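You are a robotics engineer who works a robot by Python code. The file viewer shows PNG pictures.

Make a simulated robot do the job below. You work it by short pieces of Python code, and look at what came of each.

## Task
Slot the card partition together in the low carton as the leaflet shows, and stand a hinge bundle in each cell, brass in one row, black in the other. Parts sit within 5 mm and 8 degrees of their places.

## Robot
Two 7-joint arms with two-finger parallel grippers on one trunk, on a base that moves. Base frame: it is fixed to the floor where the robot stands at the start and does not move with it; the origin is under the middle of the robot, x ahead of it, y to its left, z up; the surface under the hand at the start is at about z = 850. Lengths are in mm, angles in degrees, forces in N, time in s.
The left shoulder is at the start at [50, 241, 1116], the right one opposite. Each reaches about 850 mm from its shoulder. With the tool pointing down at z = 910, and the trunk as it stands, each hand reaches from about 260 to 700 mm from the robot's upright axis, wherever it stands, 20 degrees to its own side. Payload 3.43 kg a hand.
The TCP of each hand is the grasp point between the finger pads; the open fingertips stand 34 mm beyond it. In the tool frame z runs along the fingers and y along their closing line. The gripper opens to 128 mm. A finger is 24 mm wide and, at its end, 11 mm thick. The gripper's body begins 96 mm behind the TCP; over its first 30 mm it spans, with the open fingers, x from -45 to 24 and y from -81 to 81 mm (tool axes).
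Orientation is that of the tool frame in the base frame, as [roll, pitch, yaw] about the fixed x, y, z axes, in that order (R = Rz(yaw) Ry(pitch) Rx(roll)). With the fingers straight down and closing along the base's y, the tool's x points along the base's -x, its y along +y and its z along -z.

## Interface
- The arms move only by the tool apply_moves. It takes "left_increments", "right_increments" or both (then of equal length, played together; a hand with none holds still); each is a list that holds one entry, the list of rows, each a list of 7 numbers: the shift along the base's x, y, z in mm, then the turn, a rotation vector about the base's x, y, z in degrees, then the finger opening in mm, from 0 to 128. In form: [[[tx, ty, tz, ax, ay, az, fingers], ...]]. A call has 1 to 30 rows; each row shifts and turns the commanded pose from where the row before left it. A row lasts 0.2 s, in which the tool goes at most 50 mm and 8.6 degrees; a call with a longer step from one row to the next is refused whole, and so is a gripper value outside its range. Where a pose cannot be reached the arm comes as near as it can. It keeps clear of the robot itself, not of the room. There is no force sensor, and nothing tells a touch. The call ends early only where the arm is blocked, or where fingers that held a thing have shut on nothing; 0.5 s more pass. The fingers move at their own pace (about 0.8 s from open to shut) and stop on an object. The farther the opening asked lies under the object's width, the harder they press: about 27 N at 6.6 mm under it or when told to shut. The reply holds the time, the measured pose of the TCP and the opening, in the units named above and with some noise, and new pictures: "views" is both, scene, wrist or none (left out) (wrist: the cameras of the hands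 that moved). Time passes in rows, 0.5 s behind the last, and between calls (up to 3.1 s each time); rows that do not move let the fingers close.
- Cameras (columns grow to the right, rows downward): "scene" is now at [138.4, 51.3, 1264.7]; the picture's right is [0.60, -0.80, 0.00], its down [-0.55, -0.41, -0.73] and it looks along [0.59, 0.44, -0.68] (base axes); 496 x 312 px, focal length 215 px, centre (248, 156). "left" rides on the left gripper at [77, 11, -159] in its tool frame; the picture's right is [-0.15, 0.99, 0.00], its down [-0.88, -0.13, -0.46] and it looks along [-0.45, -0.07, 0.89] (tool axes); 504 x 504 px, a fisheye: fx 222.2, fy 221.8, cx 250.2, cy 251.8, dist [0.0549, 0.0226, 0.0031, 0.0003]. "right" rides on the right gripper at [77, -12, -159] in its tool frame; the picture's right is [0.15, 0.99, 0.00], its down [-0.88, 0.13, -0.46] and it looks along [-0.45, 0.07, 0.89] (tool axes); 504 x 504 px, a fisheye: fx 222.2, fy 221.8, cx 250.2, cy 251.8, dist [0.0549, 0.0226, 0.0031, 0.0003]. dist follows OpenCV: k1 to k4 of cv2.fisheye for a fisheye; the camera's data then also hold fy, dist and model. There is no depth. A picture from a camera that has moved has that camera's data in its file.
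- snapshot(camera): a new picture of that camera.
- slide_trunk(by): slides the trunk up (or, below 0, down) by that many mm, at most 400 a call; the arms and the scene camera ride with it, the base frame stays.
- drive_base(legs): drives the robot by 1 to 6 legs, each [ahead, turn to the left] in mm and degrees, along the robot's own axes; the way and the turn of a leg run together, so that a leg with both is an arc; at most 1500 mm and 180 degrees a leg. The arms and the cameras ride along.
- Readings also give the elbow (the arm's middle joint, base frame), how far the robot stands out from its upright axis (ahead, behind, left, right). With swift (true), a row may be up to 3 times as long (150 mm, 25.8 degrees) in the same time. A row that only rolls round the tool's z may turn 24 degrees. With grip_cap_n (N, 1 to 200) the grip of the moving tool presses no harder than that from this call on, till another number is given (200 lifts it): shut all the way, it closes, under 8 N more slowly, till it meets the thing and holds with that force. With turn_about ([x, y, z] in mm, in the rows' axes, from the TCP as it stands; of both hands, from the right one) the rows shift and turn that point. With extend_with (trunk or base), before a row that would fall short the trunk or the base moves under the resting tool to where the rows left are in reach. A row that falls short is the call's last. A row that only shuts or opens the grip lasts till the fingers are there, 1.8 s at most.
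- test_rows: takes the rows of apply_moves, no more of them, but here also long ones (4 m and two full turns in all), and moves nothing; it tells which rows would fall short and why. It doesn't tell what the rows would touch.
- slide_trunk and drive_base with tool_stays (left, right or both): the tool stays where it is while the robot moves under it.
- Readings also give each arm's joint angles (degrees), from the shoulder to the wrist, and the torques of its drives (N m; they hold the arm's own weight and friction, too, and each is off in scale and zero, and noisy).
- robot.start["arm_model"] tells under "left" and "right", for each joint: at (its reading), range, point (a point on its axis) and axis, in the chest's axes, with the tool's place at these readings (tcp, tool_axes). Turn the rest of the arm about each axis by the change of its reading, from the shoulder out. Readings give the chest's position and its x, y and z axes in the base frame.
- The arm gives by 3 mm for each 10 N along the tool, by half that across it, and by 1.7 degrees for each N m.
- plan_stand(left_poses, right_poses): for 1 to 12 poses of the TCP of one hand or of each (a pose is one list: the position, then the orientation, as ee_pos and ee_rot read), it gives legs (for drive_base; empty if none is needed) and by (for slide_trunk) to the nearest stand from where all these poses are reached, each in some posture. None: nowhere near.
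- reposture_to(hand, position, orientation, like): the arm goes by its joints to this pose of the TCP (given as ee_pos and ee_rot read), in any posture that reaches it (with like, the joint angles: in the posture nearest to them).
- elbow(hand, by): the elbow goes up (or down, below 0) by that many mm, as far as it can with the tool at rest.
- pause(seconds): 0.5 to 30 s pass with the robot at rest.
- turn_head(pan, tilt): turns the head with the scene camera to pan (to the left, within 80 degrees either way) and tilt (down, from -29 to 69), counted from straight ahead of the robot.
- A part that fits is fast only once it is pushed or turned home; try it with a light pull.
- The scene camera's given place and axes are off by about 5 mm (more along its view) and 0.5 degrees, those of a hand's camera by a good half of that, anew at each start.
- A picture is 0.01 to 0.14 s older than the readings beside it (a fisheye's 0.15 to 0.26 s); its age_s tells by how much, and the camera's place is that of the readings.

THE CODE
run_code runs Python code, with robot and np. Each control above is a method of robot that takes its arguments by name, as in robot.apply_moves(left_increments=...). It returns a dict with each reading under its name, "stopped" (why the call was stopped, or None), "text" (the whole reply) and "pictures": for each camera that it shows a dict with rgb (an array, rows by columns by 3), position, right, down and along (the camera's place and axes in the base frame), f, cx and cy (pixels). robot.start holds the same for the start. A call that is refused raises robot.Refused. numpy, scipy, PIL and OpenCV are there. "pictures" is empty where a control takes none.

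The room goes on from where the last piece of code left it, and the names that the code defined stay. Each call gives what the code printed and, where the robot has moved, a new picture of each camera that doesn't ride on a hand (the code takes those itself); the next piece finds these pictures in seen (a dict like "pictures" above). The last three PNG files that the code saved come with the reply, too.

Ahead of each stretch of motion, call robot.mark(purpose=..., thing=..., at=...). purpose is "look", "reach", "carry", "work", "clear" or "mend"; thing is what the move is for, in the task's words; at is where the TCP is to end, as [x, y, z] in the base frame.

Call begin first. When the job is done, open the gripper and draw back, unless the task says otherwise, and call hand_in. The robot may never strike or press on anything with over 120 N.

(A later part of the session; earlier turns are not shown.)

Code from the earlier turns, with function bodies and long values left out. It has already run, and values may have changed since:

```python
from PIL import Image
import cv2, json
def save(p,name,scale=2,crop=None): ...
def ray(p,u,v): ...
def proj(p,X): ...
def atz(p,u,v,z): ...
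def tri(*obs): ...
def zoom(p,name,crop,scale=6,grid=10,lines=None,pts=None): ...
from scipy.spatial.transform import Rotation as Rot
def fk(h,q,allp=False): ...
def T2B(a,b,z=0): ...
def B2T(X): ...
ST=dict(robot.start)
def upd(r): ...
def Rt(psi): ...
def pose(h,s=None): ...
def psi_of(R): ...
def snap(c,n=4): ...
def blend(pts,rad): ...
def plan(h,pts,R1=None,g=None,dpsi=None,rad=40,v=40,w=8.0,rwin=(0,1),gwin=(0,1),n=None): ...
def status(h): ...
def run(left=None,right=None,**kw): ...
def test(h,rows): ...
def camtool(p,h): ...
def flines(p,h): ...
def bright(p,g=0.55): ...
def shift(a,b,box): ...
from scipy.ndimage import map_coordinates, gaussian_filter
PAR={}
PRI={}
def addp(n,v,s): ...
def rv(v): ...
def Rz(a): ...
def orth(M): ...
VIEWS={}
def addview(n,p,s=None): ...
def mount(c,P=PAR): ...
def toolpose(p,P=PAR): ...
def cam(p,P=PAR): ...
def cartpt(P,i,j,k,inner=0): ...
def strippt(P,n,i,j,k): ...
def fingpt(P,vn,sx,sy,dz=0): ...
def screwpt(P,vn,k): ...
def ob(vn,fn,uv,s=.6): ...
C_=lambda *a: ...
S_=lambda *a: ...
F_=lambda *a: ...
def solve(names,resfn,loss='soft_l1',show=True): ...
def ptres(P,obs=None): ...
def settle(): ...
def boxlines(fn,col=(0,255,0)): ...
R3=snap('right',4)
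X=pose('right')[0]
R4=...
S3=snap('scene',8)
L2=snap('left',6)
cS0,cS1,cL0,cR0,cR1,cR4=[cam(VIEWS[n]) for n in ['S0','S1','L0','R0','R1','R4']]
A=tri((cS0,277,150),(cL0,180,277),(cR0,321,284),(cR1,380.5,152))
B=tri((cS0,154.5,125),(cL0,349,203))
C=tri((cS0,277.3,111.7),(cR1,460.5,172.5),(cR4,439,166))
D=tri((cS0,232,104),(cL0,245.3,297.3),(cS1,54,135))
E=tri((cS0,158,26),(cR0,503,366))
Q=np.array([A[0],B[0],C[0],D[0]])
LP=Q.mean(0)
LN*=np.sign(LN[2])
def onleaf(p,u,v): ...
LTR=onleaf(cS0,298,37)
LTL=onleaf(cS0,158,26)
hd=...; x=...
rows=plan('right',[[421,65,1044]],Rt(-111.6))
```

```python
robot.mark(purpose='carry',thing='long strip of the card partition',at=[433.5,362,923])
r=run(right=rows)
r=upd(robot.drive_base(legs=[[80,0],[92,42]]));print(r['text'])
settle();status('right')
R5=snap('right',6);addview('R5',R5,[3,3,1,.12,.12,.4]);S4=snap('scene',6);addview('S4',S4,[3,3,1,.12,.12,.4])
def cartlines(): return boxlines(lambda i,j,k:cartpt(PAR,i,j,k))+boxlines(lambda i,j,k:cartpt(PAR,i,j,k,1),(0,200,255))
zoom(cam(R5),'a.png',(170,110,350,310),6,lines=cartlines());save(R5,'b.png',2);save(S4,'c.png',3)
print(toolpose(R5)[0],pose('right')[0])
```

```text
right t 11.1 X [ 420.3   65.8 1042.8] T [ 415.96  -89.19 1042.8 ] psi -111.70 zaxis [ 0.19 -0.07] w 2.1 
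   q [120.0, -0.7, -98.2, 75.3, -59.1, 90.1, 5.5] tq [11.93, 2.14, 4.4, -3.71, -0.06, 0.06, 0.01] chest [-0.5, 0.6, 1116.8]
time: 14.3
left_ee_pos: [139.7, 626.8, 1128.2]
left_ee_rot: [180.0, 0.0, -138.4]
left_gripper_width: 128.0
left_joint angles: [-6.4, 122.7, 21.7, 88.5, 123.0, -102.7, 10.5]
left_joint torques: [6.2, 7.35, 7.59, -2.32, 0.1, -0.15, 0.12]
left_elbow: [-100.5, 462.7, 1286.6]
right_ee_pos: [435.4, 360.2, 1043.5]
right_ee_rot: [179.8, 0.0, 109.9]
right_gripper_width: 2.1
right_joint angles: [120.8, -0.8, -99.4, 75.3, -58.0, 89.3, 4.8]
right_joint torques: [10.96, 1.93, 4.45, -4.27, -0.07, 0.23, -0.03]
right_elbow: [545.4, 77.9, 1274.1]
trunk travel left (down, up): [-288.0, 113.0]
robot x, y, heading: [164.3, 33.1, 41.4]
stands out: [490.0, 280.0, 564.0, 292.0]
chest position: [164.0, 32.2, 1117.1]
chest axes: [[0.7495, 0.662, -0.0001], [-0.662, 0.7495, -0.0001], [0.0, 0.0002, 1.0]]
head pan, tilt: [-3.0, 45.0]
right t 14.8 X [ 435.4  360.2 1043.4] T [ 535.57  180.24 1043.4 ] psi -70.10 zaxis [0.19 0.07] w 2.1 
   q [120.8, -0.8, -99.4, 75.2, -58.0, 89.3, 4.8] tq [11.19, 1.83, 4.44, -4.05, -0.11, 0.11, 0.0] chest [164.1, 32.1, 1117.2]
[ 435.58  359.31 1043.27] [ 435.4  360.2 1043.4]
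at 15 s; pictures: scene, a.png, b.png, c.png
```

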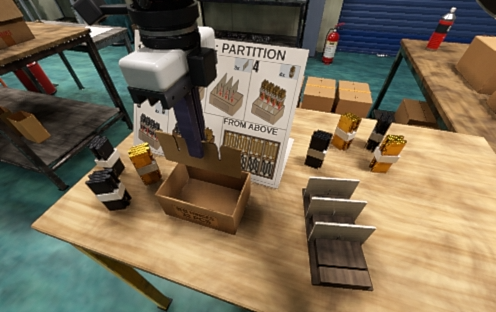

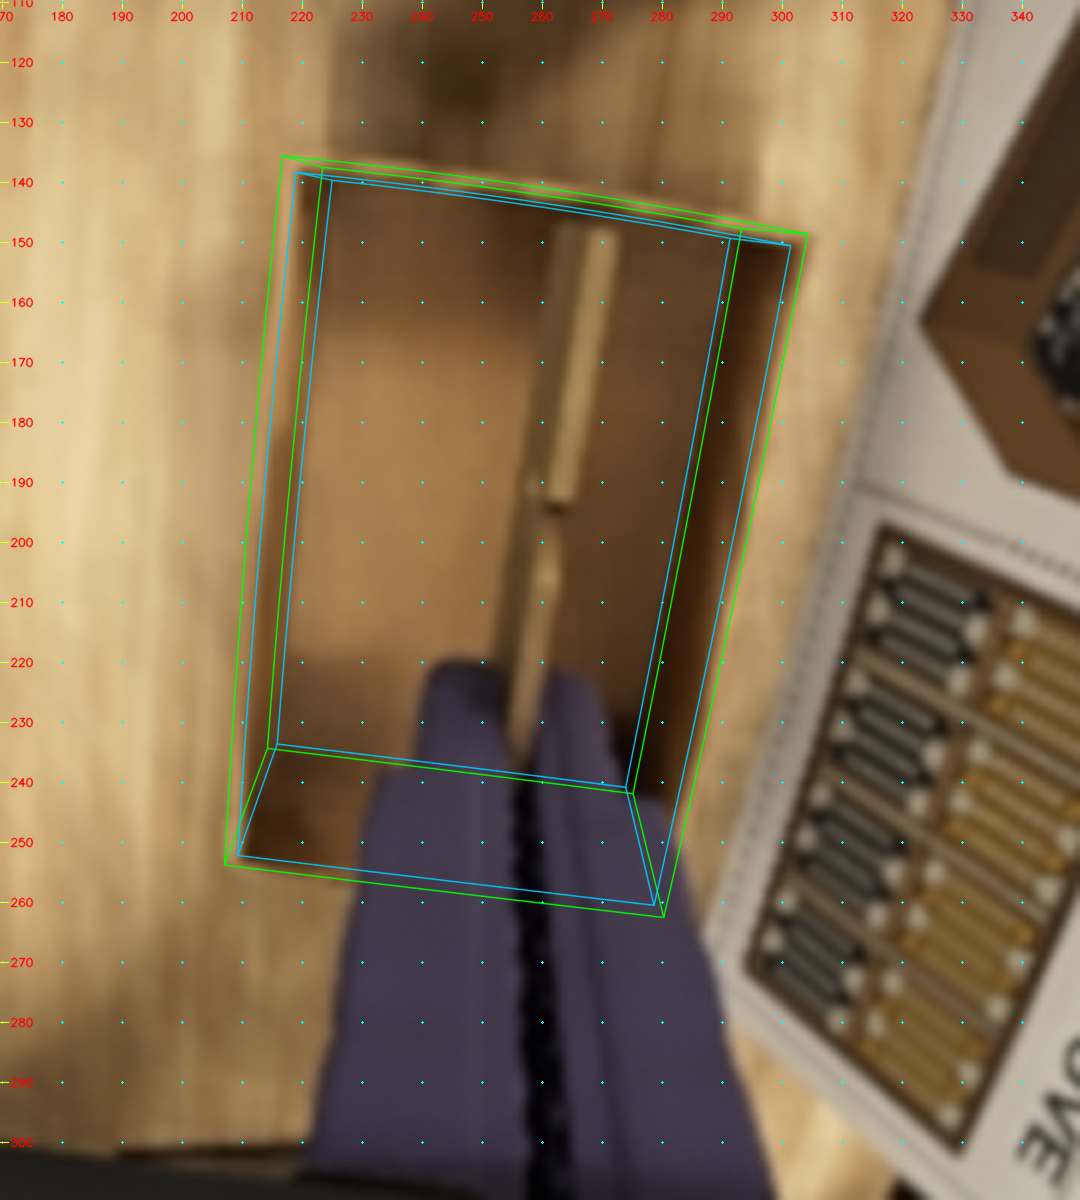

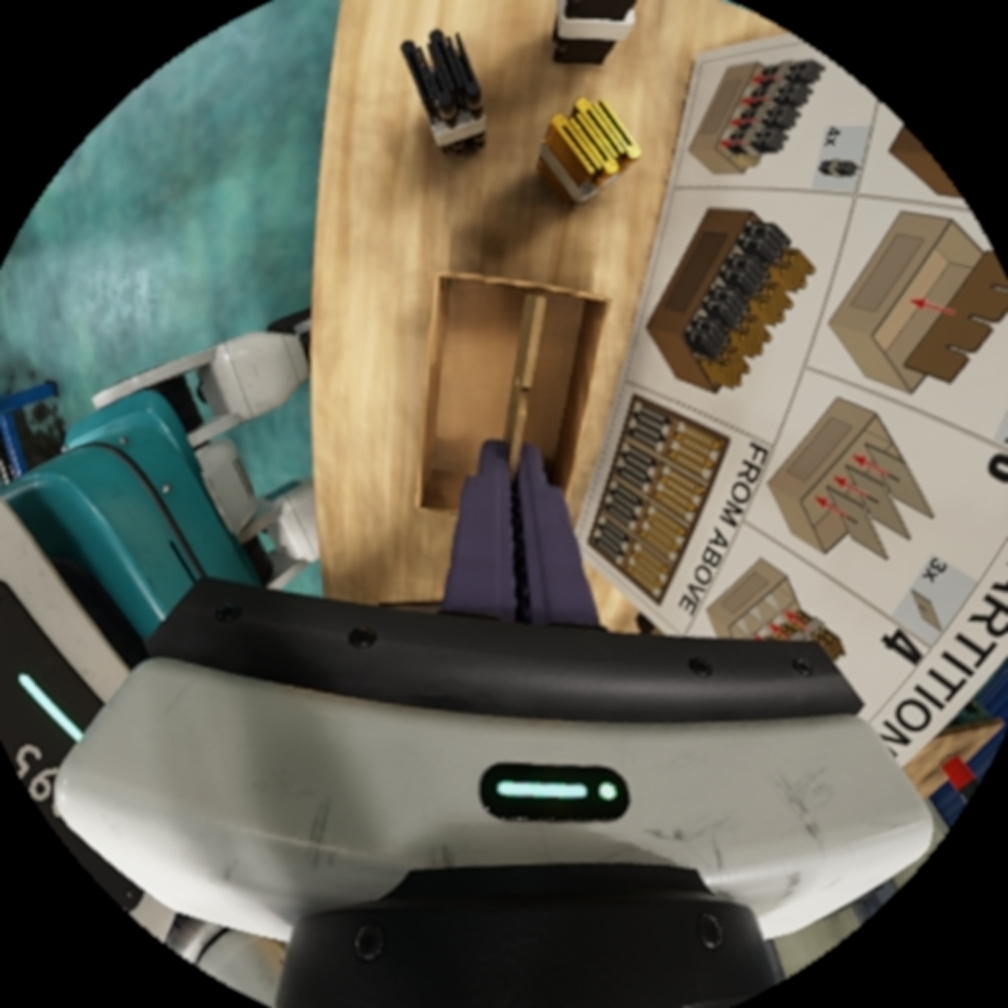

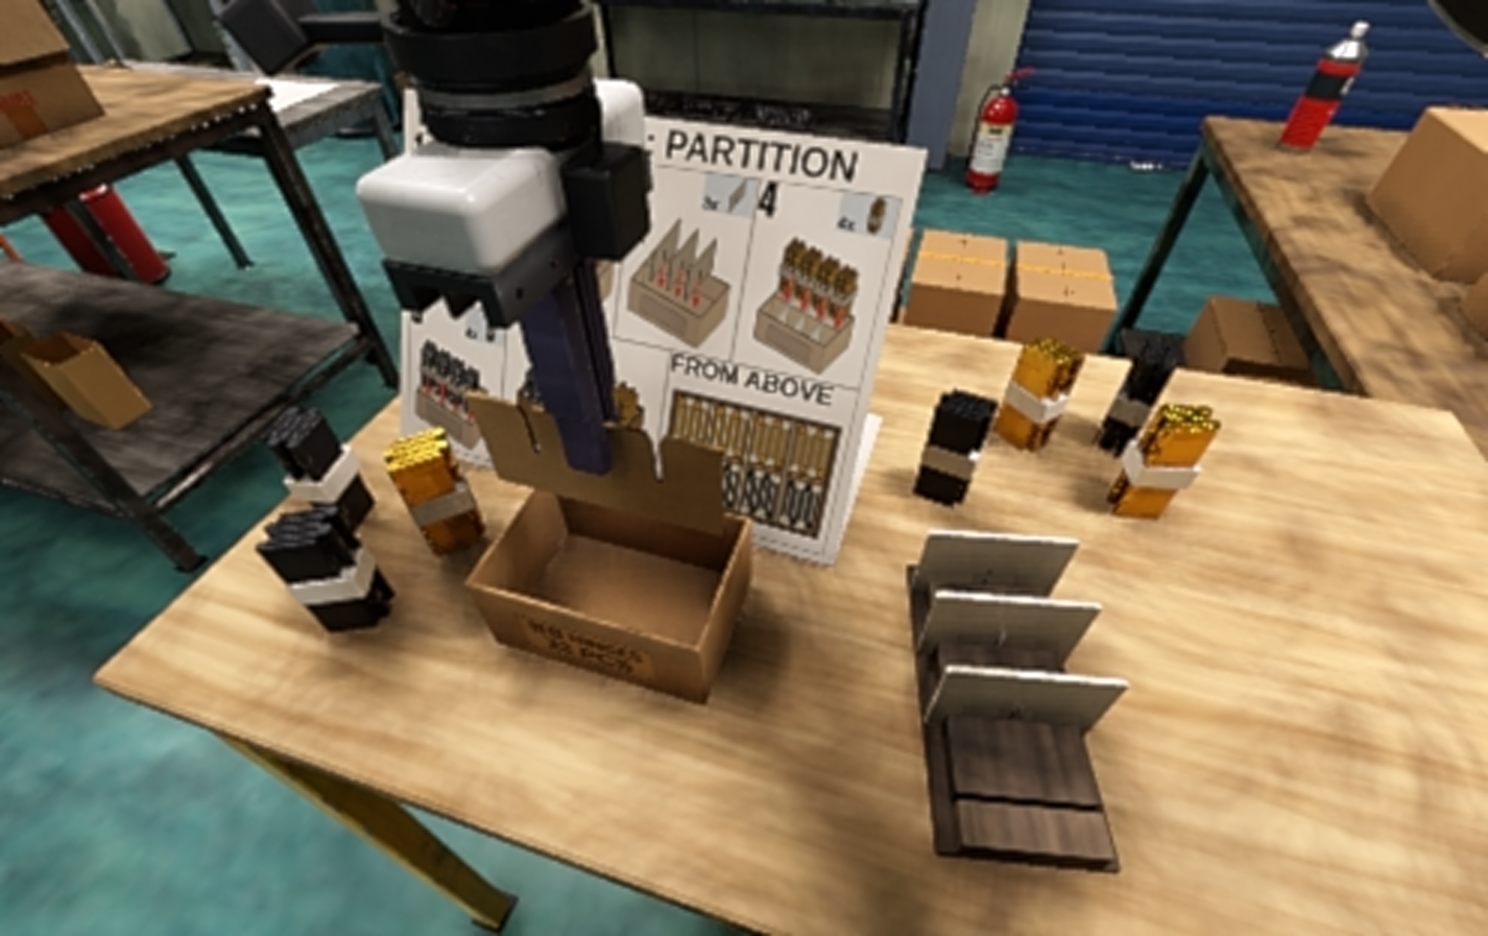

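```python
IJK=np.array([(i,j,k) for k in [0,1] for i,j in [(-1,-1),(-1,1),(1,1),(1,-1)]],float)
BE=[(0,1),(1,2),(2,3),(3,0),(4,5),(5,6),(6,7),(7,4),(0,4),(1,5),(2,6),(3,7)]
def corners(o,R,d): return o+(IJK*[d[0]/2,d[1]/2,d[2]])@R.T   # o: bottom centre
class Box:
    def __init__(s,name,fn,edges=BE): s.name=name;s.fn=fn;s.edges=edges
    def pts(s,P): return corners(*s.fn(P))
    def solids(s,P): return [s.fn(P)]
class Carton:
    edges=BE+[(a+8,b+8) for a,b in BE]
    def __init__(s,name='carton'): s.name=name
    def frame(s,P): c=P[s.name];return np.array([c[0],c[1],P['ztab'][0]]),Rz(c[2])
    def pts(s,P):
        W,L,H,t,fl=P['cdim'];o,R=s.frame(P);return np.vstack([corners(o,R,(W,L,H)),corners(o+[0,0,fl],R,(W-2*t,L-2*t,H-fl))])
    def solids(s,P):
        W,L,H,t,fl=P['cdim'];o,R=s.frame(P)
        return [(o+R@[i*(W-t)/2,0,0],R,(t,L,H)) for i in(-1,1)]+[(o+R@[0,i*(L-t)/2,0],R,(W,t,H)) for i in(-1,1)]
def rackstrip(n):
    def fn(P):
        LL,CL,H,T,z=P['sdim'];s=P['s%d'%n];return np.array([s[0],s[1],z]),Rz(s[2])@rv([0,s[3],0]),(T,CL if n else LL,H)
    return Box('s%d'%n,fn)
def handsolids(p):
    out=[]
    for h in ['left','right']:
        X,R=toolpose(p) if p['cam']==h else p[h+'_pose'];w=p[h+'_w'];m=0 if p['cam']==h else 4
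        for s in(-1,1):
            out.append((X+R@[0,s*(w/2+6),10],R,(28+m,15+m,26+m)))
            out.append((X+R@[0,s*(w/2+9.5),-100],R,(30+m,22+m,110+m)))
        out.append((X+R@[-10,0,-170],R,(74+m,170+m,76)));out.append((X+R@[0,0,-260],R,(90,210,140)))
    return out
def hidden(c,X,solids):
    D=X-c;n=np.linalg.norm(D,axis=1);D=D/n[:,None];h=np.zeros(len(X),bool)
    for o,R,d in solids:
        a=(c-o)@R;b=D@R;b[np.abs(b)<1e-9]=1e-9;e=.05
        lo=np.array([-d[0]/2+e,-d[1]/2+e,e]);hi=np.array([d[0]/2-e,d[1]/2-e,d[2]-e])
        t1=(lo-a)/b;t2=(hi-a)/b;tn=np.minimum(t1,t2).max(1);tf=np.maximum(t1,t2).min(1)
        h|=(tn<tf)&(tn>0)&(tn<n-0.02)
    return h
EM={}
def measure(vn,objs,others=[],rng=1.6,thr=5,extra=[],minsep=1.9):
    p=VIEWS[vn];c=cam(p);sol=handsolids(p)+sum([o.solids(PAR) for o in objs+others],[])+list(extra)
    img=p['img'];H,W=img.shape[:2];S=[]
    for oi,o in enumerate(objs+others):
        Q=o.pts(PAR)
        for ei,(a,b) in enumerate(o.edges):
            l=np.linalg.norm(np.diff(proj(c,Q[[a,b]]),axis=0));n=int(l)
            if n<3: continue
            t=(np.arange(n)+.5)/n;X=Q[a]+t[:,None]*(Q[b]-Q[a]);uv=proj(c,X);tg=proj(c,X+1e-3*(Q[b]-Q[a]))-uv;tg/=np.linalg.norm(tg,axis=1)[:,None]
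            ok=~hidden(c['position'],X,sol)&(uv[:,0]>4)&(uv[:,0]<W-5)&(uv[:,1]>4)&(uv[:,1]<H-5)
            if p['cam']!='scene': ok&=np.hypot(uv[:,0]-250,uv[:,1]-252)<268
            for i in np.where(ok)[0]: S.append((oi,a,b,t[i],*uv[i],*tg[i],oi*100+ei,(i%3==1) and (n<6 or 1<i<n-2)))
    for o in objs: EM.pop((vn,o.name),None)
    if not S: return
    S=np.array(S);out={}
    ss=np.arange(-rng-.6,rng+.61,.2)
    for s in S[(S[:,9]>0)&(S[:,0]<len(objs))]:
        uv=s[4:6];tg=s[6:8];nr=np.array([-tg[1],tg[0]])
        oth=S[(S[:,8]!=s[8])&(np.abs(S[:,6:8]@tg)>.8)];dd=oth[:,4:6]-uv;near=(dd@nr)[np.abs(dd@tg)<1]
        if len(near) and np.abs(near).min()<minsep: continue
        G=uv+ss[:,None,None]*nr+np.array([-1,0,1.])[None,:,None]*tg
        smp=lambda G:np.stack([map_coordinates(img[:,:,k],[G[...,1],G[...,0]],order=1).mean(1) for k in range(3)],1)
        g=np.linalg.norm(smp(G+.6*nr)-smp(G-.6*nr),axis=1)/1.2/1.73;g=gaussian_filter(g,1.5,mode='nearest')
        pk=[i for i in range(2,len(ss)-2) if g[i]>g[i-1] and g[i]>=g[i+1] and g[i]>thr and (not len(near) or abs(ss[i])<np.abs(near-ss[i]).min())]
        if not pk: continue
        i=max(pk,key=lambda i:g[i]*np.exp(-ss[i]**2/(2*rng**2)));d=ss[i]+.2*.5*(g[i-1]-g[i+1])/(g[i-1]-2*g[i]+g[i+1])
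        out.setdefault(int(s[0]),[]).append((s[1],s[2],s[3],*(uv+d*nr),*nr))
    for oi,v in out.items(): EM[(vn,objs[oi].name)]=(objs[oi],np.array(v))
def edres(P,keys=None,sig=.6):
    cs={};out=[]
    for k in (EM if keys is None else keys):
        if k not in EM: continue
        vn=k[0];o,M=EM[k]
        if vn not in cs: cs[vn]=cam(VIEWS[vn],P)
        Q=o.pts(P);a=Q[M[:,0].astype(int)];b=Q[M[:,1].astype(int)]
        out.append(((proj(cs[vn],a+M[:,2:3]*(b-a))-M[:,3:5])*M[:,5:7]).sum(1)/sig)
    return np.concatenate(out) if out else np.zeros(0)
def show(vn,fname,crop,scale,objs=[],g=.8,dots=True,grid=10):
    p=VIEWS[vn];c=cam(p);zoom(bright(c,g),fname,crop,scale,grid);im=np.array(Image.open(fname));f=lambda uv:((np.asarray(uv)-crop[:2]+0.5)*scale-0.5)
    sol=handsolids(p)+sum([o.solids(PAR) for o in objs],[])
    for o in objs:
        Q=o.pts(PAR)
        for a,b in o.edges:
            X=Q[a]+np.linspace(0,1,41)[:,None]*(Q[b]-Q[a]);v=~hidden(c['position'],X,sol);uv=np.round(f(proj(c,X))*16).astype(int)
            for i in range(40):
                if v[i] and v[i+1]: cv2.line(im,tuple(uv[i].tolist()),tuple(uv[i+1].tolist()),(0,255,0),1,cv2.LINE_AA,4)
        if dots and (vn,o.name) in EM:
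            for uv in f(EM[(vn,o.name)][1][:,3:5]): cv2.circle(im,tuple(np.round(uv).astype(int).tolist()),1,(255,0,0),-1)
    Image.fromarray(im).save(fname)
CT=Carton();RS=[rackstrip(n) for n in range(4)]
RACK=[(np.array([534,121,850.]),Rz(32.4),(195,80,33))]
# held strip: bottom centre in tool frame + small rotation
def held(name,vn,n,hv=None):
    def fn(P):
        LL,CL,H,T,z=P['sdim'];h=P[name];X,R=toolpose(VIEWS[hv or vn],P)
        Rl=rv(h[3:])@np.array([[0,1,0],[1,0,0],[0,0,-1.]])
        return X+R@(h[:3]-Rl@[0,0,H]),R@Rl,(T,CL if n else LL,H)
    return Box(name,fn)
addp('h0',[0,0,4.3,0,0,0],[1.5,1,2,.7,.7,.5])
VO={'S0':[CT]+RS,'S1':[CT]+RS,'L0':[CT]+RS,'R0':[CT]+RS,'R1':[CT]+RS,'R2':[CT]+RS,'R4':[CT]+RS[1:]+[held('h0','R4',0)],'S3':[CT]+RS[1:]+[held('h0','R4',0)],'R5':[CT,held('h0','R5',0)],'S4':[CT]+RS[1:]+[held('h0','R5',0)]}
import time
for it in range(2):
    t0=time.time()
    for vn,o in VO.items(): measure(vn,o,extra=RACK)
    solve(list(PAR),lambda P:np.r_[ptres(P),edres(P)],loss='cauchy',show=it==1);print(time.time()-t0)
show('R5','a.png',(190,120,320,280),7,VO['R5']);show('S4','b.png',(145,120,385,250),6,VO['S4'])
```

```text
3.901397705078125
cost 243.0 n 2330
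m_right [-2.51 -1.42  3.19 -0.24 -0.    0.09] +- [0.38 0.47 1.02 0.1  0.1  0.1 ]
m_left [-1.04 -2.17  0.39  0.22 -0.1  -0.28] +- [1.97 1.99 1.8  0.24 0.22 0.18]
m_scene [-0.36 -0.37 -3.26 -0.13  0.14  0.63] +- [1.26 1.49 1.45 0.15 0.14 0.12]
ztab [850.18] +- [1.44]
carton [433.57 361.67  20.46] +- [0.82 1.   0.13]
cdim [105.79 159.62  72.96   2.8    3.82] +- [0.39 0.59 0.35 0.07 0.27]
sdim [151.82  98.17  67.83   3.73 859.86] +- [0.66 0.51 0.66 0.05 1.54]
s0 [472.07  80.74  32.49  -0.13] +- [0.66 0.6  0.14 0.16]
s1 [513.94 107.6   32.52   0.03] +- [0.98 0.69 0.2  0.59]
s2 [555.98 134.48  32.5   -0.01] +- [0.96 0.66 0.18 0.4 ]
s3 [599.31 161.49  32.65  -1.06] +- [1.17 0.73 0.21 0.54]
fing [11.65 33.49  0.96  0.   -0.  ] +- [0.17 0.65 0.26 0.1  0.02]
screw [  24.81 -106.34   28.44   51.98] +- [1.14 1.34 0.6  1.07]
v_S0 [ 0.09 -0.36  0.2  -0.04 -0.01  0.  ] +- [0.84 0.85 0.8  0.09 0.1  0.09]
v_S1 [-0.01  0.14  0.43 -0.06 -0.04  0.02] +- [0.81 0.8  0.79 0.09 0.09 0.09]
v_L0 [-0.21 -0.09 -0.15 -0.01  0.01  0.02] +- [0.97 0.97 0.97 0.12 0.12 0.12]
v_R0 [-0.17  0.44 -0.4  -0.08  0.05  0.04] +- [0.69 0.68 0.72 0.09 0.11 0.08]
v_R1 [ 0.2   0.41  0.33 -0.06 -0.1  -0.06] +- [0.53 0.53 0.53 0.09 0.08 0.07]
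v_R2 [-0.03 -0.32 -0.23  0.03  0.05  0.01] +- [0.53 0.53 0.58 0.09 0.08 0.07]
v_R4 [-0.   -0.17  0.47 -0.13 -0.02 -0.03] +- [0.55 0.55 0.56 0.09 0.09 0.07]
v_S3 [ 0.18  0.31 -0.7   0.03 -0.   -0.05] +- [0.82 0.8  0.8  0.09 0.1  0.09]
v_R5 [-0.49 -1.26  0.02  0.11 -0.05  0.33] +- [0.79 1.14 0.62 0.11 0.1  0.12]
v_S4 [ 0.41 -0.95  0.11  0.04  0.08 -0.  ] +- [1.19 1.38 0.76 0.1  0.1  0.13]
h0 [ 0.26  0.09  6.36 -0.03 -0.04  0.13] +- [0.49 0.23 1.2  0.14 0.34 0.18]
3.3694777488708496
at 15 s; pictures: a.png, b.png
```

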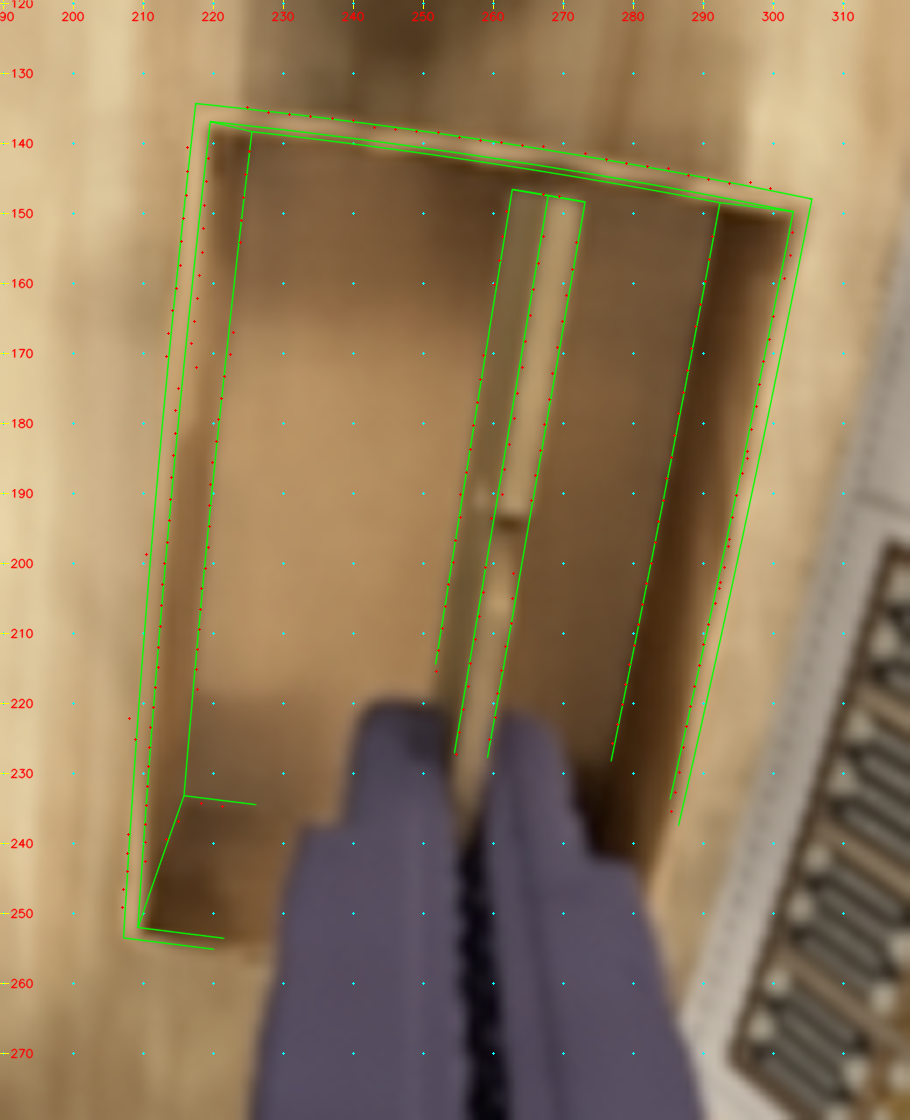

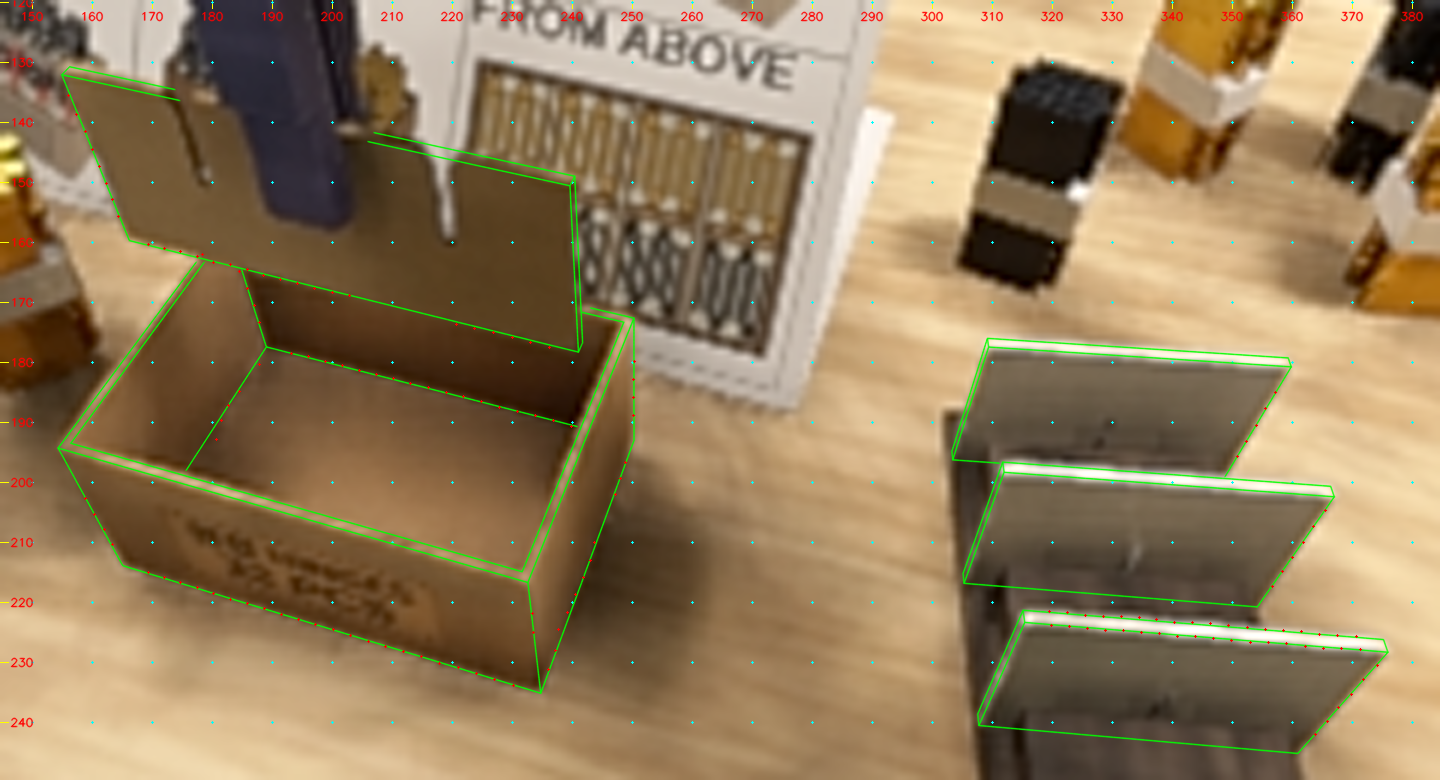

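```python
PRI['h0']=(np.array([0,0,3.8,0,0,0.]),np.array([1.5,1,.7,.7,.7,.5]))
def C2B(a,b,z=0):
    c=PAR[CT.name];return np.array([c[0],c[1],0])+Rz(c[2])@np.array([a,b,z],float)
def B2C(X):
    c=PAR[CT.name];return Rz(-c[2])@(np.asarray(X)-[c[0],c[1],0])
def rel(box):
    o,R,d=box.fn(PAR);return B2C(o),Rot.from_matrix(Rz(-PAR[CT.name][2])@R).as_rotvec(degrees=True)
def allres(P): return np.r_[ptres(P),edres(P)]
solve(list(PAR),allres,loss='cauchy',show=False)
o,r_=rel(held('h0','R5',0));print(o,r_,PAR['h0'])
X,R=pose('right');cy=PAR['carton'][2]
d=Rz(cy)@(np.array([0,0,930])-o)
r=run(right=plan('right',[X+d],Rz(-r_[2])@R,v=20))
def look(vn,c,n=6,s=[1.5,1.5,1,.12,.12,.3]):
    p=snap(c,n);addview(vn,p,s);return p
settle();status('right');R6=look('R6','right');S5=look('S5','scene')
PAR['v_R6']=PAR['v_R5'].copy();PAR['v_S5']=PAR['v_S4'].copy()
VO['R6']=[CT,held('h0','R6',0)];VO['S5']=[CT]+RS[1:]+[held('h0','R6',0)]
for it in range(2):
    for vn in ['R6','S5']: measure(vn,VO[vn],extra=RACK)
    solve(list(PAR),allres,loss='cauchy',show=False)
print(rel(held('h0','R6',0)),PAR['v_R6'],PAR['h0'],PAR['cdim'],PAR['sdim'],toolpose(R6)[0])
show('R6','a.png',(185,120,325,290),7,VO['R6']);zoom(bright(R6,.7),'b.png',(240,125,300,175),16)
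```

```text
[  0.52  -3.7  970.63] [-0.01 -0.3  -0.36] [ 0.6  -0.04  4.44 -0.06 -0.07  0.14]
right t 16.0 X [ 434.6  363.4 1002.7] T [ 535.96  183.52 1002.7 ] psi -69.60 zaxis [0.19 0.07] w 2.1 
   q [117.3, -1.2, -101.6, 77.8, -60.8, 85.1, 6.0] tq [11.3, 1.7, 4.54, -3.61, -0.17, 0.02, -0.03] chest [164.1, 32.2, 1117.2]
right t 16.5 X [ 434.5  363.3 1002.7] T [ 535.84  183.46 1002.7 ] psi -69.50 zaxis [0.09 0.04] w 2.1 
   q [117.3, -1.2, -101.6, 77.8, -60.8, 85.1, 6.0] tq [11.77, 2.3, 4.7, -3.8, -0.08, 0.13, -0.01] chest [164.1, 32.1, 1117.2]
(array([ -0.41,   0.54, 929.46]), array([-0.08, -0.41,  0.19])) [-0.23 -1.51 -0.68  0.04 -0.11  0.22] [ 0.51 -0.    4.54 -0.07 -0.08  0.07] [106.03 159.83  73.01   2.86   3.76] [151.89  98.26  68.27   3.69 860.71] [ 432.48  362.2  1002.27]
at 16 s; pictures: scene, a.png, b.png
```

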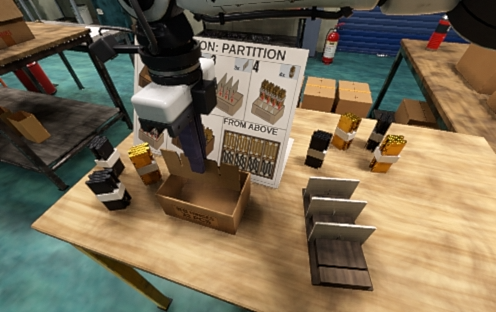

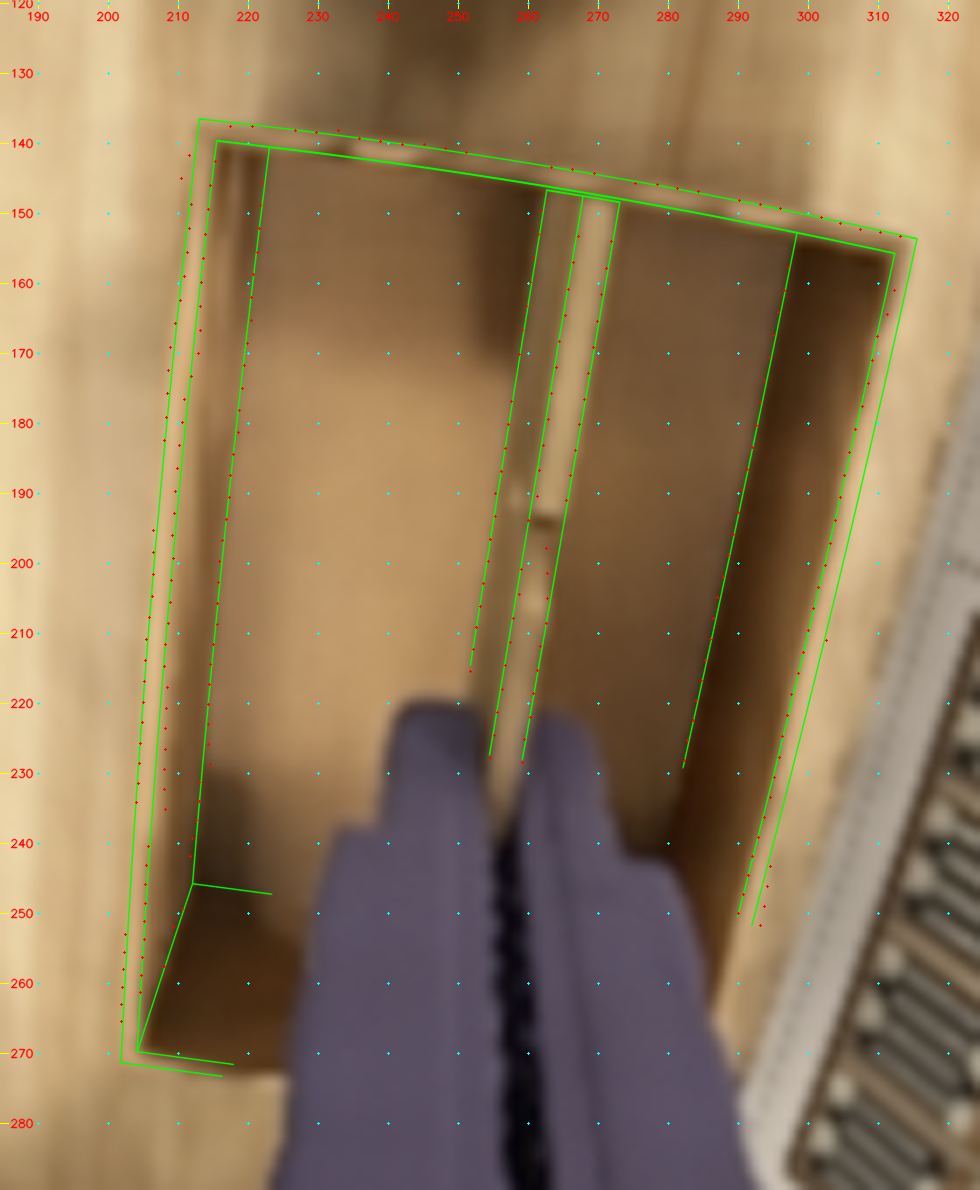

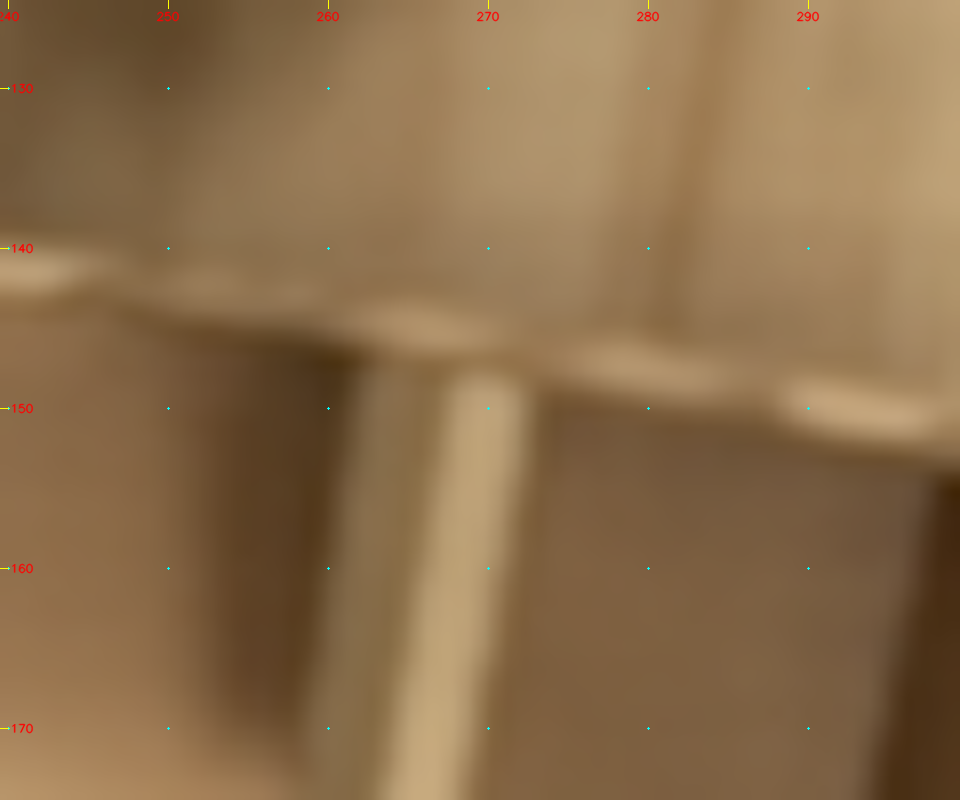

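```python
def nudge(h,dc,rot=(0,0,0),g=None,v=15,first=None,**kw):
    # dc in carton axes; the sideways part is done within the first `first` mm of the descent
    X,R=pose(h);M=Rz(PAR[CT.name][2]);d=M@np.array(dc,float);R1=rv(M@np.array(rot,float))@R
    if first and abs(d[2])>first:
        return plan(h,[X+[d[0],d[1],np.sign(d[2])*first],X+d],R1,g=g,v=v,rad=first/2,rwin=(0,first/abs(d[2])),**kw)
    return plan(h,[X+d],R1,g=g,v=v,**kw)
def fitview(vns,names,others=[],its=3,extra=[],rngs=None):
    for it in range(its):
        for vn in vns: measure(vn,VO[vn],others,extra=RACK+list(extra),rng=rngs[it] if rngs else 1.6)
        keys=[k for k in EM if k[0] in vns]
        s=solve(['v_'+v for v in vns]+names,lambda P:edres(P,keys),loss='cauchy',show=False)
    r=edres(PAR,keys)*.6;print('fit n',len(r),'med',np.median(np.abs(r)).round(2),[PAR['v_'+v] for v in vns])
r=run(right=nudge('right',[0.6,-0.45,-12],rot=[0,.25,-.1],v=4,first=3))
settle();R7=look('R7','right');PAR['v_R7']=PAR['v_R6'].copy();VO['R7']=[CT,held('h0','R7',0)]
fitview(['R7'],[]);print(rel(held('h0','R7',0)))
show('R7','a.png',(185,120,325,290),7,VO['R7'])
```

```text
right t 17.7 X [435.4 361.7 989.9] T [536.1  181.64 989.9 ] psi -69.60 zaxis [0.09 0.03] w 2.1 
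   q [116.3, -0.9, -102.4, 79.2, -61.7, 83.7, 6.5] tq [11.42, 2.35, 4.63, -3.62, -0.12, 0.05, 0.0] chest [164.1, 32.1, 1117.2]
fit n 266 med 0.2 [array([-0.61, -2.64, -0.81,  0.02, -0.08,  0.28])]
(array([  0.21,  -1.13, 916.34]), array([-0.1 , -0.33,  0.09]))
at 18 s; pictures: scene, a.png
```

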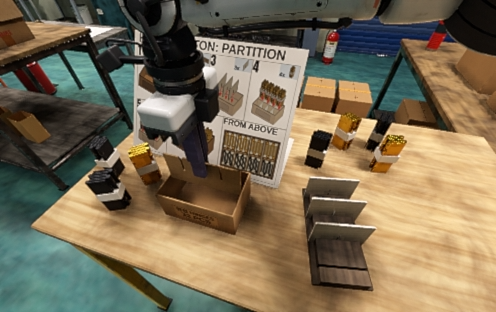

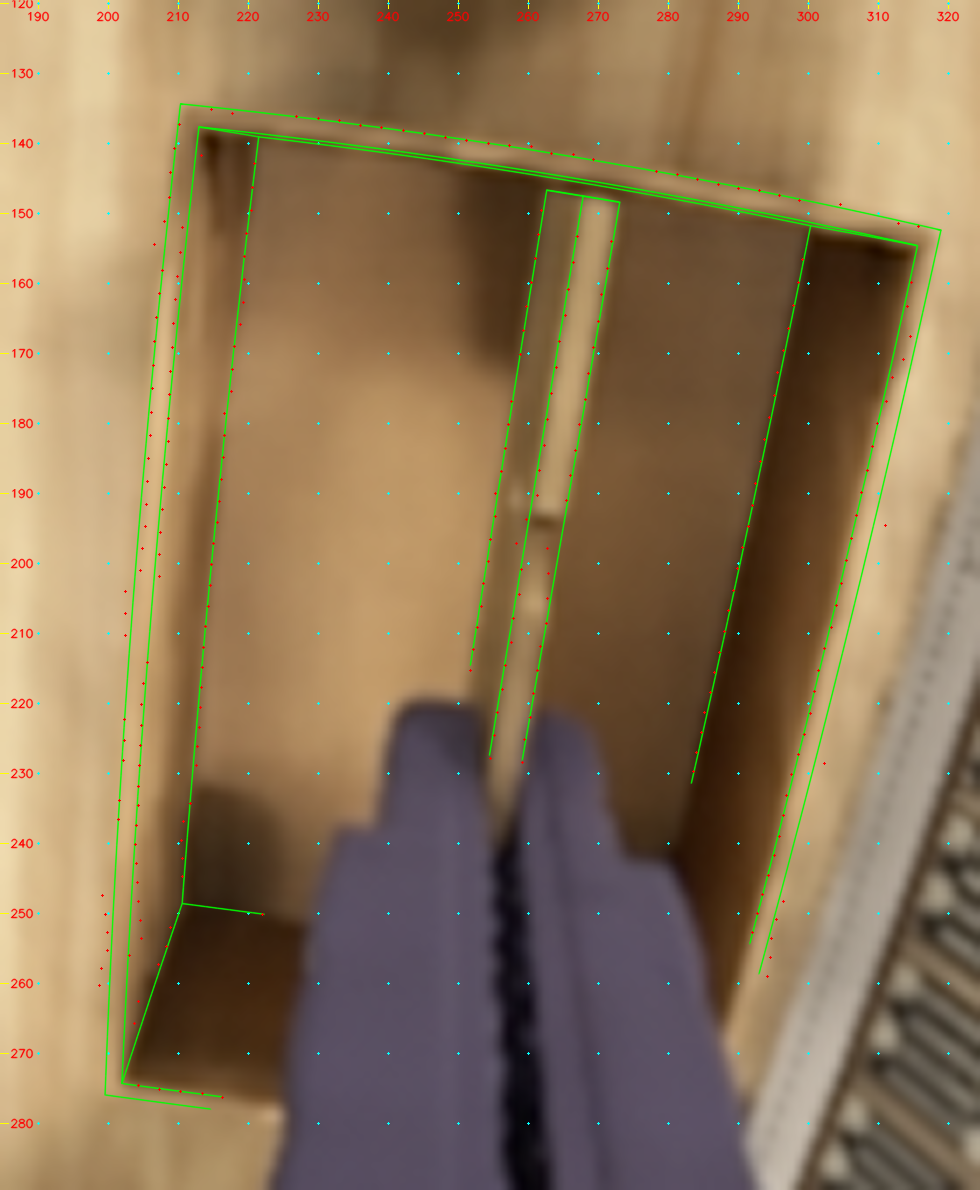

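```python
r=run(right=nudge('right',[0,0.9,-59],rot=[0,.1,0],v=14,first=10))
settle();R8=look('R8','right');PAR['v_R8']=PAR['v_R7'].copy();VO['R8']=[CT,held('h0','R8',0)]
fitview(['R8'],[]);print(rel(held('h0','R8',0)))
solve(list(PAR),allres,loss='cauchy',show=False)
print(rel(held('h0','R8',0)),PAR['h0'],PAR['cdim'],PAR['sdim'],PAR['ztab'],PAR['m_right'])
def cmp(vns):
    for vn in vns:
        p=VIEWS[vn];X,R=toolpose(p);Xe,Re=p[p['cam']+'_pose'];print(vn,'fit-ee',X-Xe,Rot.from_matrix(R@Re.T).as_rotvec(degrees=True),'fit-cam',PAR['v_'+vn])
cmp(['R0','R1','R2','R4','R5','R6','R7','R8'])
show('R8','a.png',(175,115,345,320),6,VO['R8'])
```

```text
right t 19.8 X [435.4 364.1 932. ] T [536.96 183.88 932.  ] psi -69.50 zaxis [0.09 0.04] w 2.1 
   q [111.2, -1.5, -106.1, 81.5, -66.1, 77.9, 8.4] tq [11.95, 1.93, 4.83, -2.98, -0.13, 0.02, 0.0] chest [164.2, 32.2, 1117.2]
fit n 306 med 0.21 [array([-1.33, -1.9 ,  2.25,  0.31, -0.8 ,  0.25])]
(array([ -0.04,   0.44, 861.78]), array([-0.07, -1.12,  0.22]))
(array([  0.02,   0.46, 861.16]), array([-0.07, -1.25,  0.22])) [ 0.38 -0.15  4.61 -0.3  -0.06  0.  ] [106.38 160.2   72.95   2.76   3.95] [152.15  98.49  68.59   3.66 859.71] [850.51] [-3.8  -0.99  1.85 -0.19  0.34  0.18]
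R0 fit-ee [-0.48  2.19  0.11] [-0.16 -0.02 -0.08] fit-cam [ 0.21  0.16 -0.65 -0.18  0.01  0.04]
R1 fit-ee [-1.11  0.35 -0.24] [-0.04  0.   -0.1 ] fit-cam [ 0.42  0.72 -0.09 -0.11 -0.   -0.12]
R2 fit-ee [-0.8   1.06 -1.16] [ 0.07  0.06 -0.06] fit-cam [ 0.42  0.15 -0.92 -0.02  0.16 -0.03]
R4 fit-ee [-2.87  1.51 -1.59] [-0.06  0.12 -0.05] fit-cam [ 0.06 -0.03  0.22 -0.18  0.07 -0.09]
R5 fit-ee [-0.49 -0.77  0.25] [0.05 0.09 0.26] fit-cam [-0.67  0.12  0.39  0.09  0.06  0.25]
R6 fit-ee [-1.87  0.   -0.17] [ 0.04 -0.09  0.18] fit-cam [-0.08 -0.4  -0.42  0.    0.02  0.18]
R7 fit-ee [-1.61  0.23 -0.64] [-0.   -0.03  0.16] fit-cam [-0.45 -1.51 -0.6  -0.02  0.05  0.21]
R8 fit-ee [-3.21 -0.94  1.95] [ 0.29 -0.8   0.2 ] fit-cam [-1.07 -0.65  2.01  0.26 -0.71  0.19]
at 20 s; pictures: scene, a.png
```

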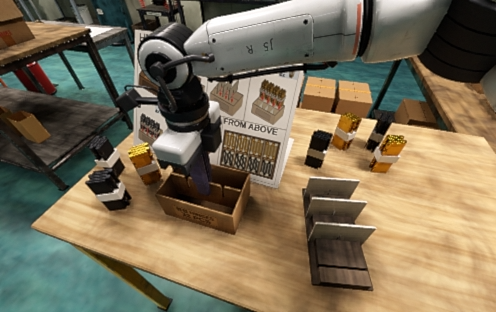

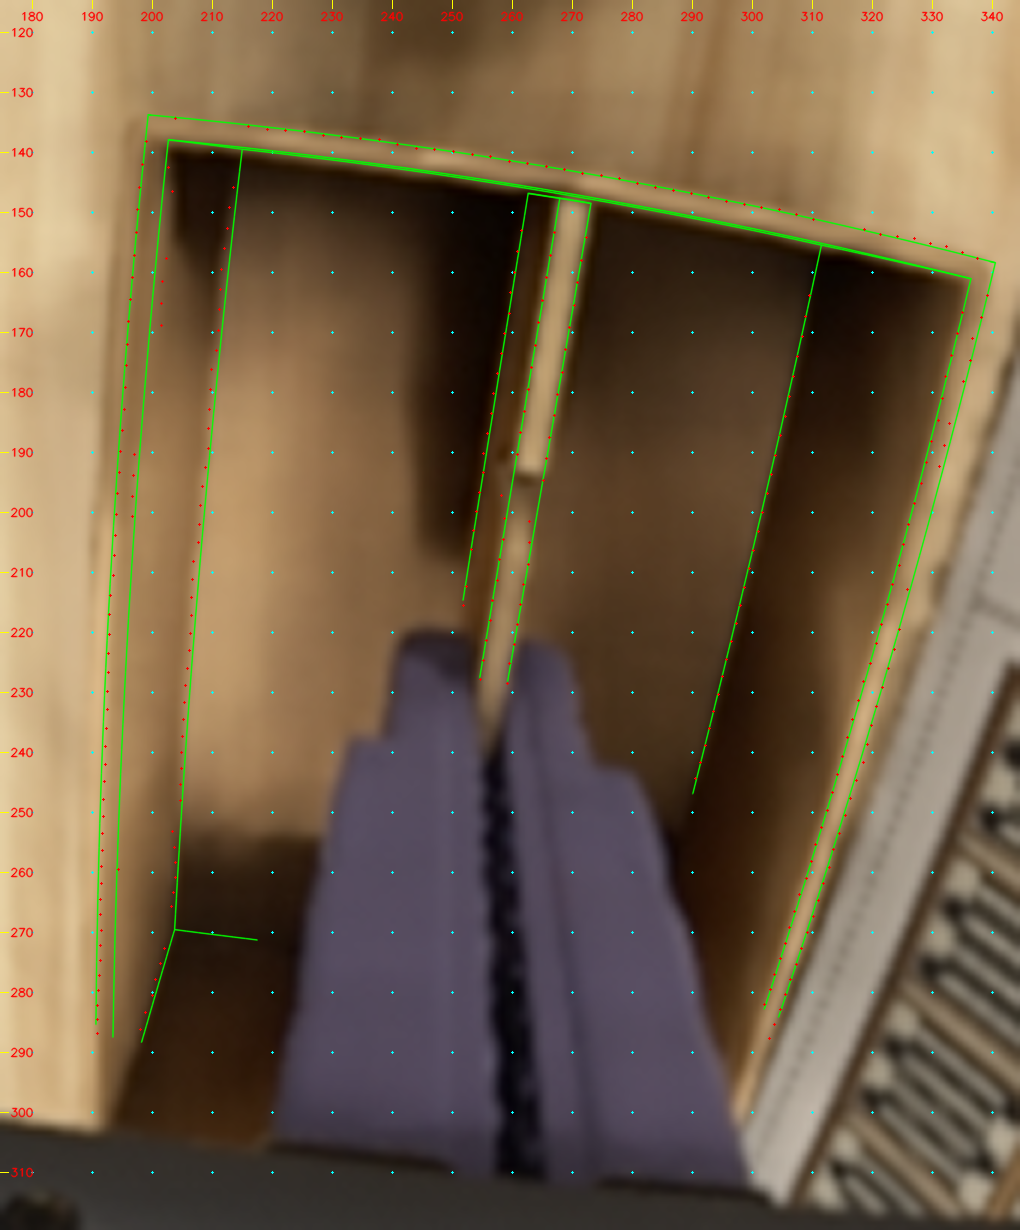

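```python
for k in [k for k in EM if k[0] in('R5','R6','R7','R8') and k[1]=='carton']: EM.pop(k)
solve(list(PAR),allres,loss='cauchy',show=False)
print(PAR['cdim'],PAR['sdim'],PAR['m_right'],PAR['carton'],PAR['h0'])
def ortho(vn,z,box,sc=6,frame=None,g=.8,grid=10,norm=True):
    p=VIEWS[vn] if isinstance(vn,str) else vn;c=cam(p);fr=PAR[CT.name] if frame is None else frame
    a0,a1,b0,b1=box  # picture: up = +a, left = +b
    aa=a1-(np.arange(int((a1-a0)*sc))+.5)/sc;bb=b1-(np.arange(int((b1-b0)*sc))+.5)/sc
    A,B=np.meshgrid(aa,bb,indexing='ij');X=np.stack([A,B,np.zeros_like(A)],-1).reshape(-1,3)@Rz(fr[2]).T+[fr[0],fr[1],z]
    uv=proj(c,X).reshape(*A.shape,2).astype(np.float32)
    im=cv2.remap(p['img'].astype(np.float32),uv[...,0],uv[...,1],cv2.INTER_CUBIC)
    if grid is None: return im,aa,bb
    if norm: im=im*255/np.percentile(im,99.9)
    im=(255*(np.clip(im,0,255)/255)**g).astype(np.uint8)
    for a in range(int(np.ceil(a0/grid))*grid,int(a1)+1,grid):
        y=int((a1-a)*sc);cv2.putText(im,str(a),(2,y+4),0,.35,(255,0,0),1,cv2.LINE_AA)
        for b in range(int(np.ceil(b0/grid))*grid,int(b1)+1,grid):
            x=int((b1-b)*sc);cv2.circle(im,(x,y),1,(0,255,255),-1);cv2.putText(im,str(b),(x-9,10),0,.35,(255,0,0),1,cv2.LINE_AA)
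    return im
ims=[ortho(v,923,(-62,62,-88,88),4) for v in ['R5','R6','R7','R8']]
Image.fromarray(np.vstack([np.hstack(ims[:2]),np.hstack(ims[2:])])).save('a.png')
for v in ['R5','R6','R7','R8']:
    for box in [(-58,-45,10,50),(45,58,10,50)]:
        im,aa,bb=ortho(v,923,box,2,grid=None);print(v,box[:2],np.round(im.mean((1,2))[::-1]).astype(int))
```

```text
[106.14 159.67  73.02   2.78   3.75] [151.67  98.22  68.04   3.65 860.61] [-2.52 -1.16  2.45 -0.21  0.    0.1 ] [433.66 362.35  20.49] [ 0.53  0.05  4.43  0.04 -0.41  0.08]
R5 (-58, -45) [136 136 135 135 135 135 136 139 141 141 140 136 131 125 120 115 111 107
 103  99  96  94  92  92  93  95]
R5 (45, 58) [ 66  69  71  74  77  82  90 101 114 128 141 150 156 160 161 162 162 161
 161 161 161 161 160 160 159 158]
R6 (-58, -45) [150 149 148 147 146 146 146 148 152 157 161 161 157 150 141 133 126 120
 113 106 100  94  90  88  85  84]
R6 (45, 58) [ 56  58  60  62  64  66  69  75  85 100 117 135 149 158 164 166 167 167
 167 167 166 165 164 162 160 159]
R7 (-58, -45) [156 155 155 155 155 154 154 152 150 147 146 147 151 158 163 165 160 150
 140 131 124 120 117 114 111 106]
R7 (45, 58) [ 44  46  48  50  52  53  55  57  59  61  66  75  88 104 122 138 150 158
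 162 163 164 165 165 164 163 162]
R8 (-58, -45) [158 159 159 159 160 159 156 149 139 131 131 134 135 129 119 110 105 104
 106 107 108 107 106 105 104 102]
R8 (45, 58) [ 47  49  51  54  57  59  62  64  66  70  79  93 108 122 131 133 131 127
 123 119 116 112 107 101  98 100]
at 20 s; pictures: a.png
```

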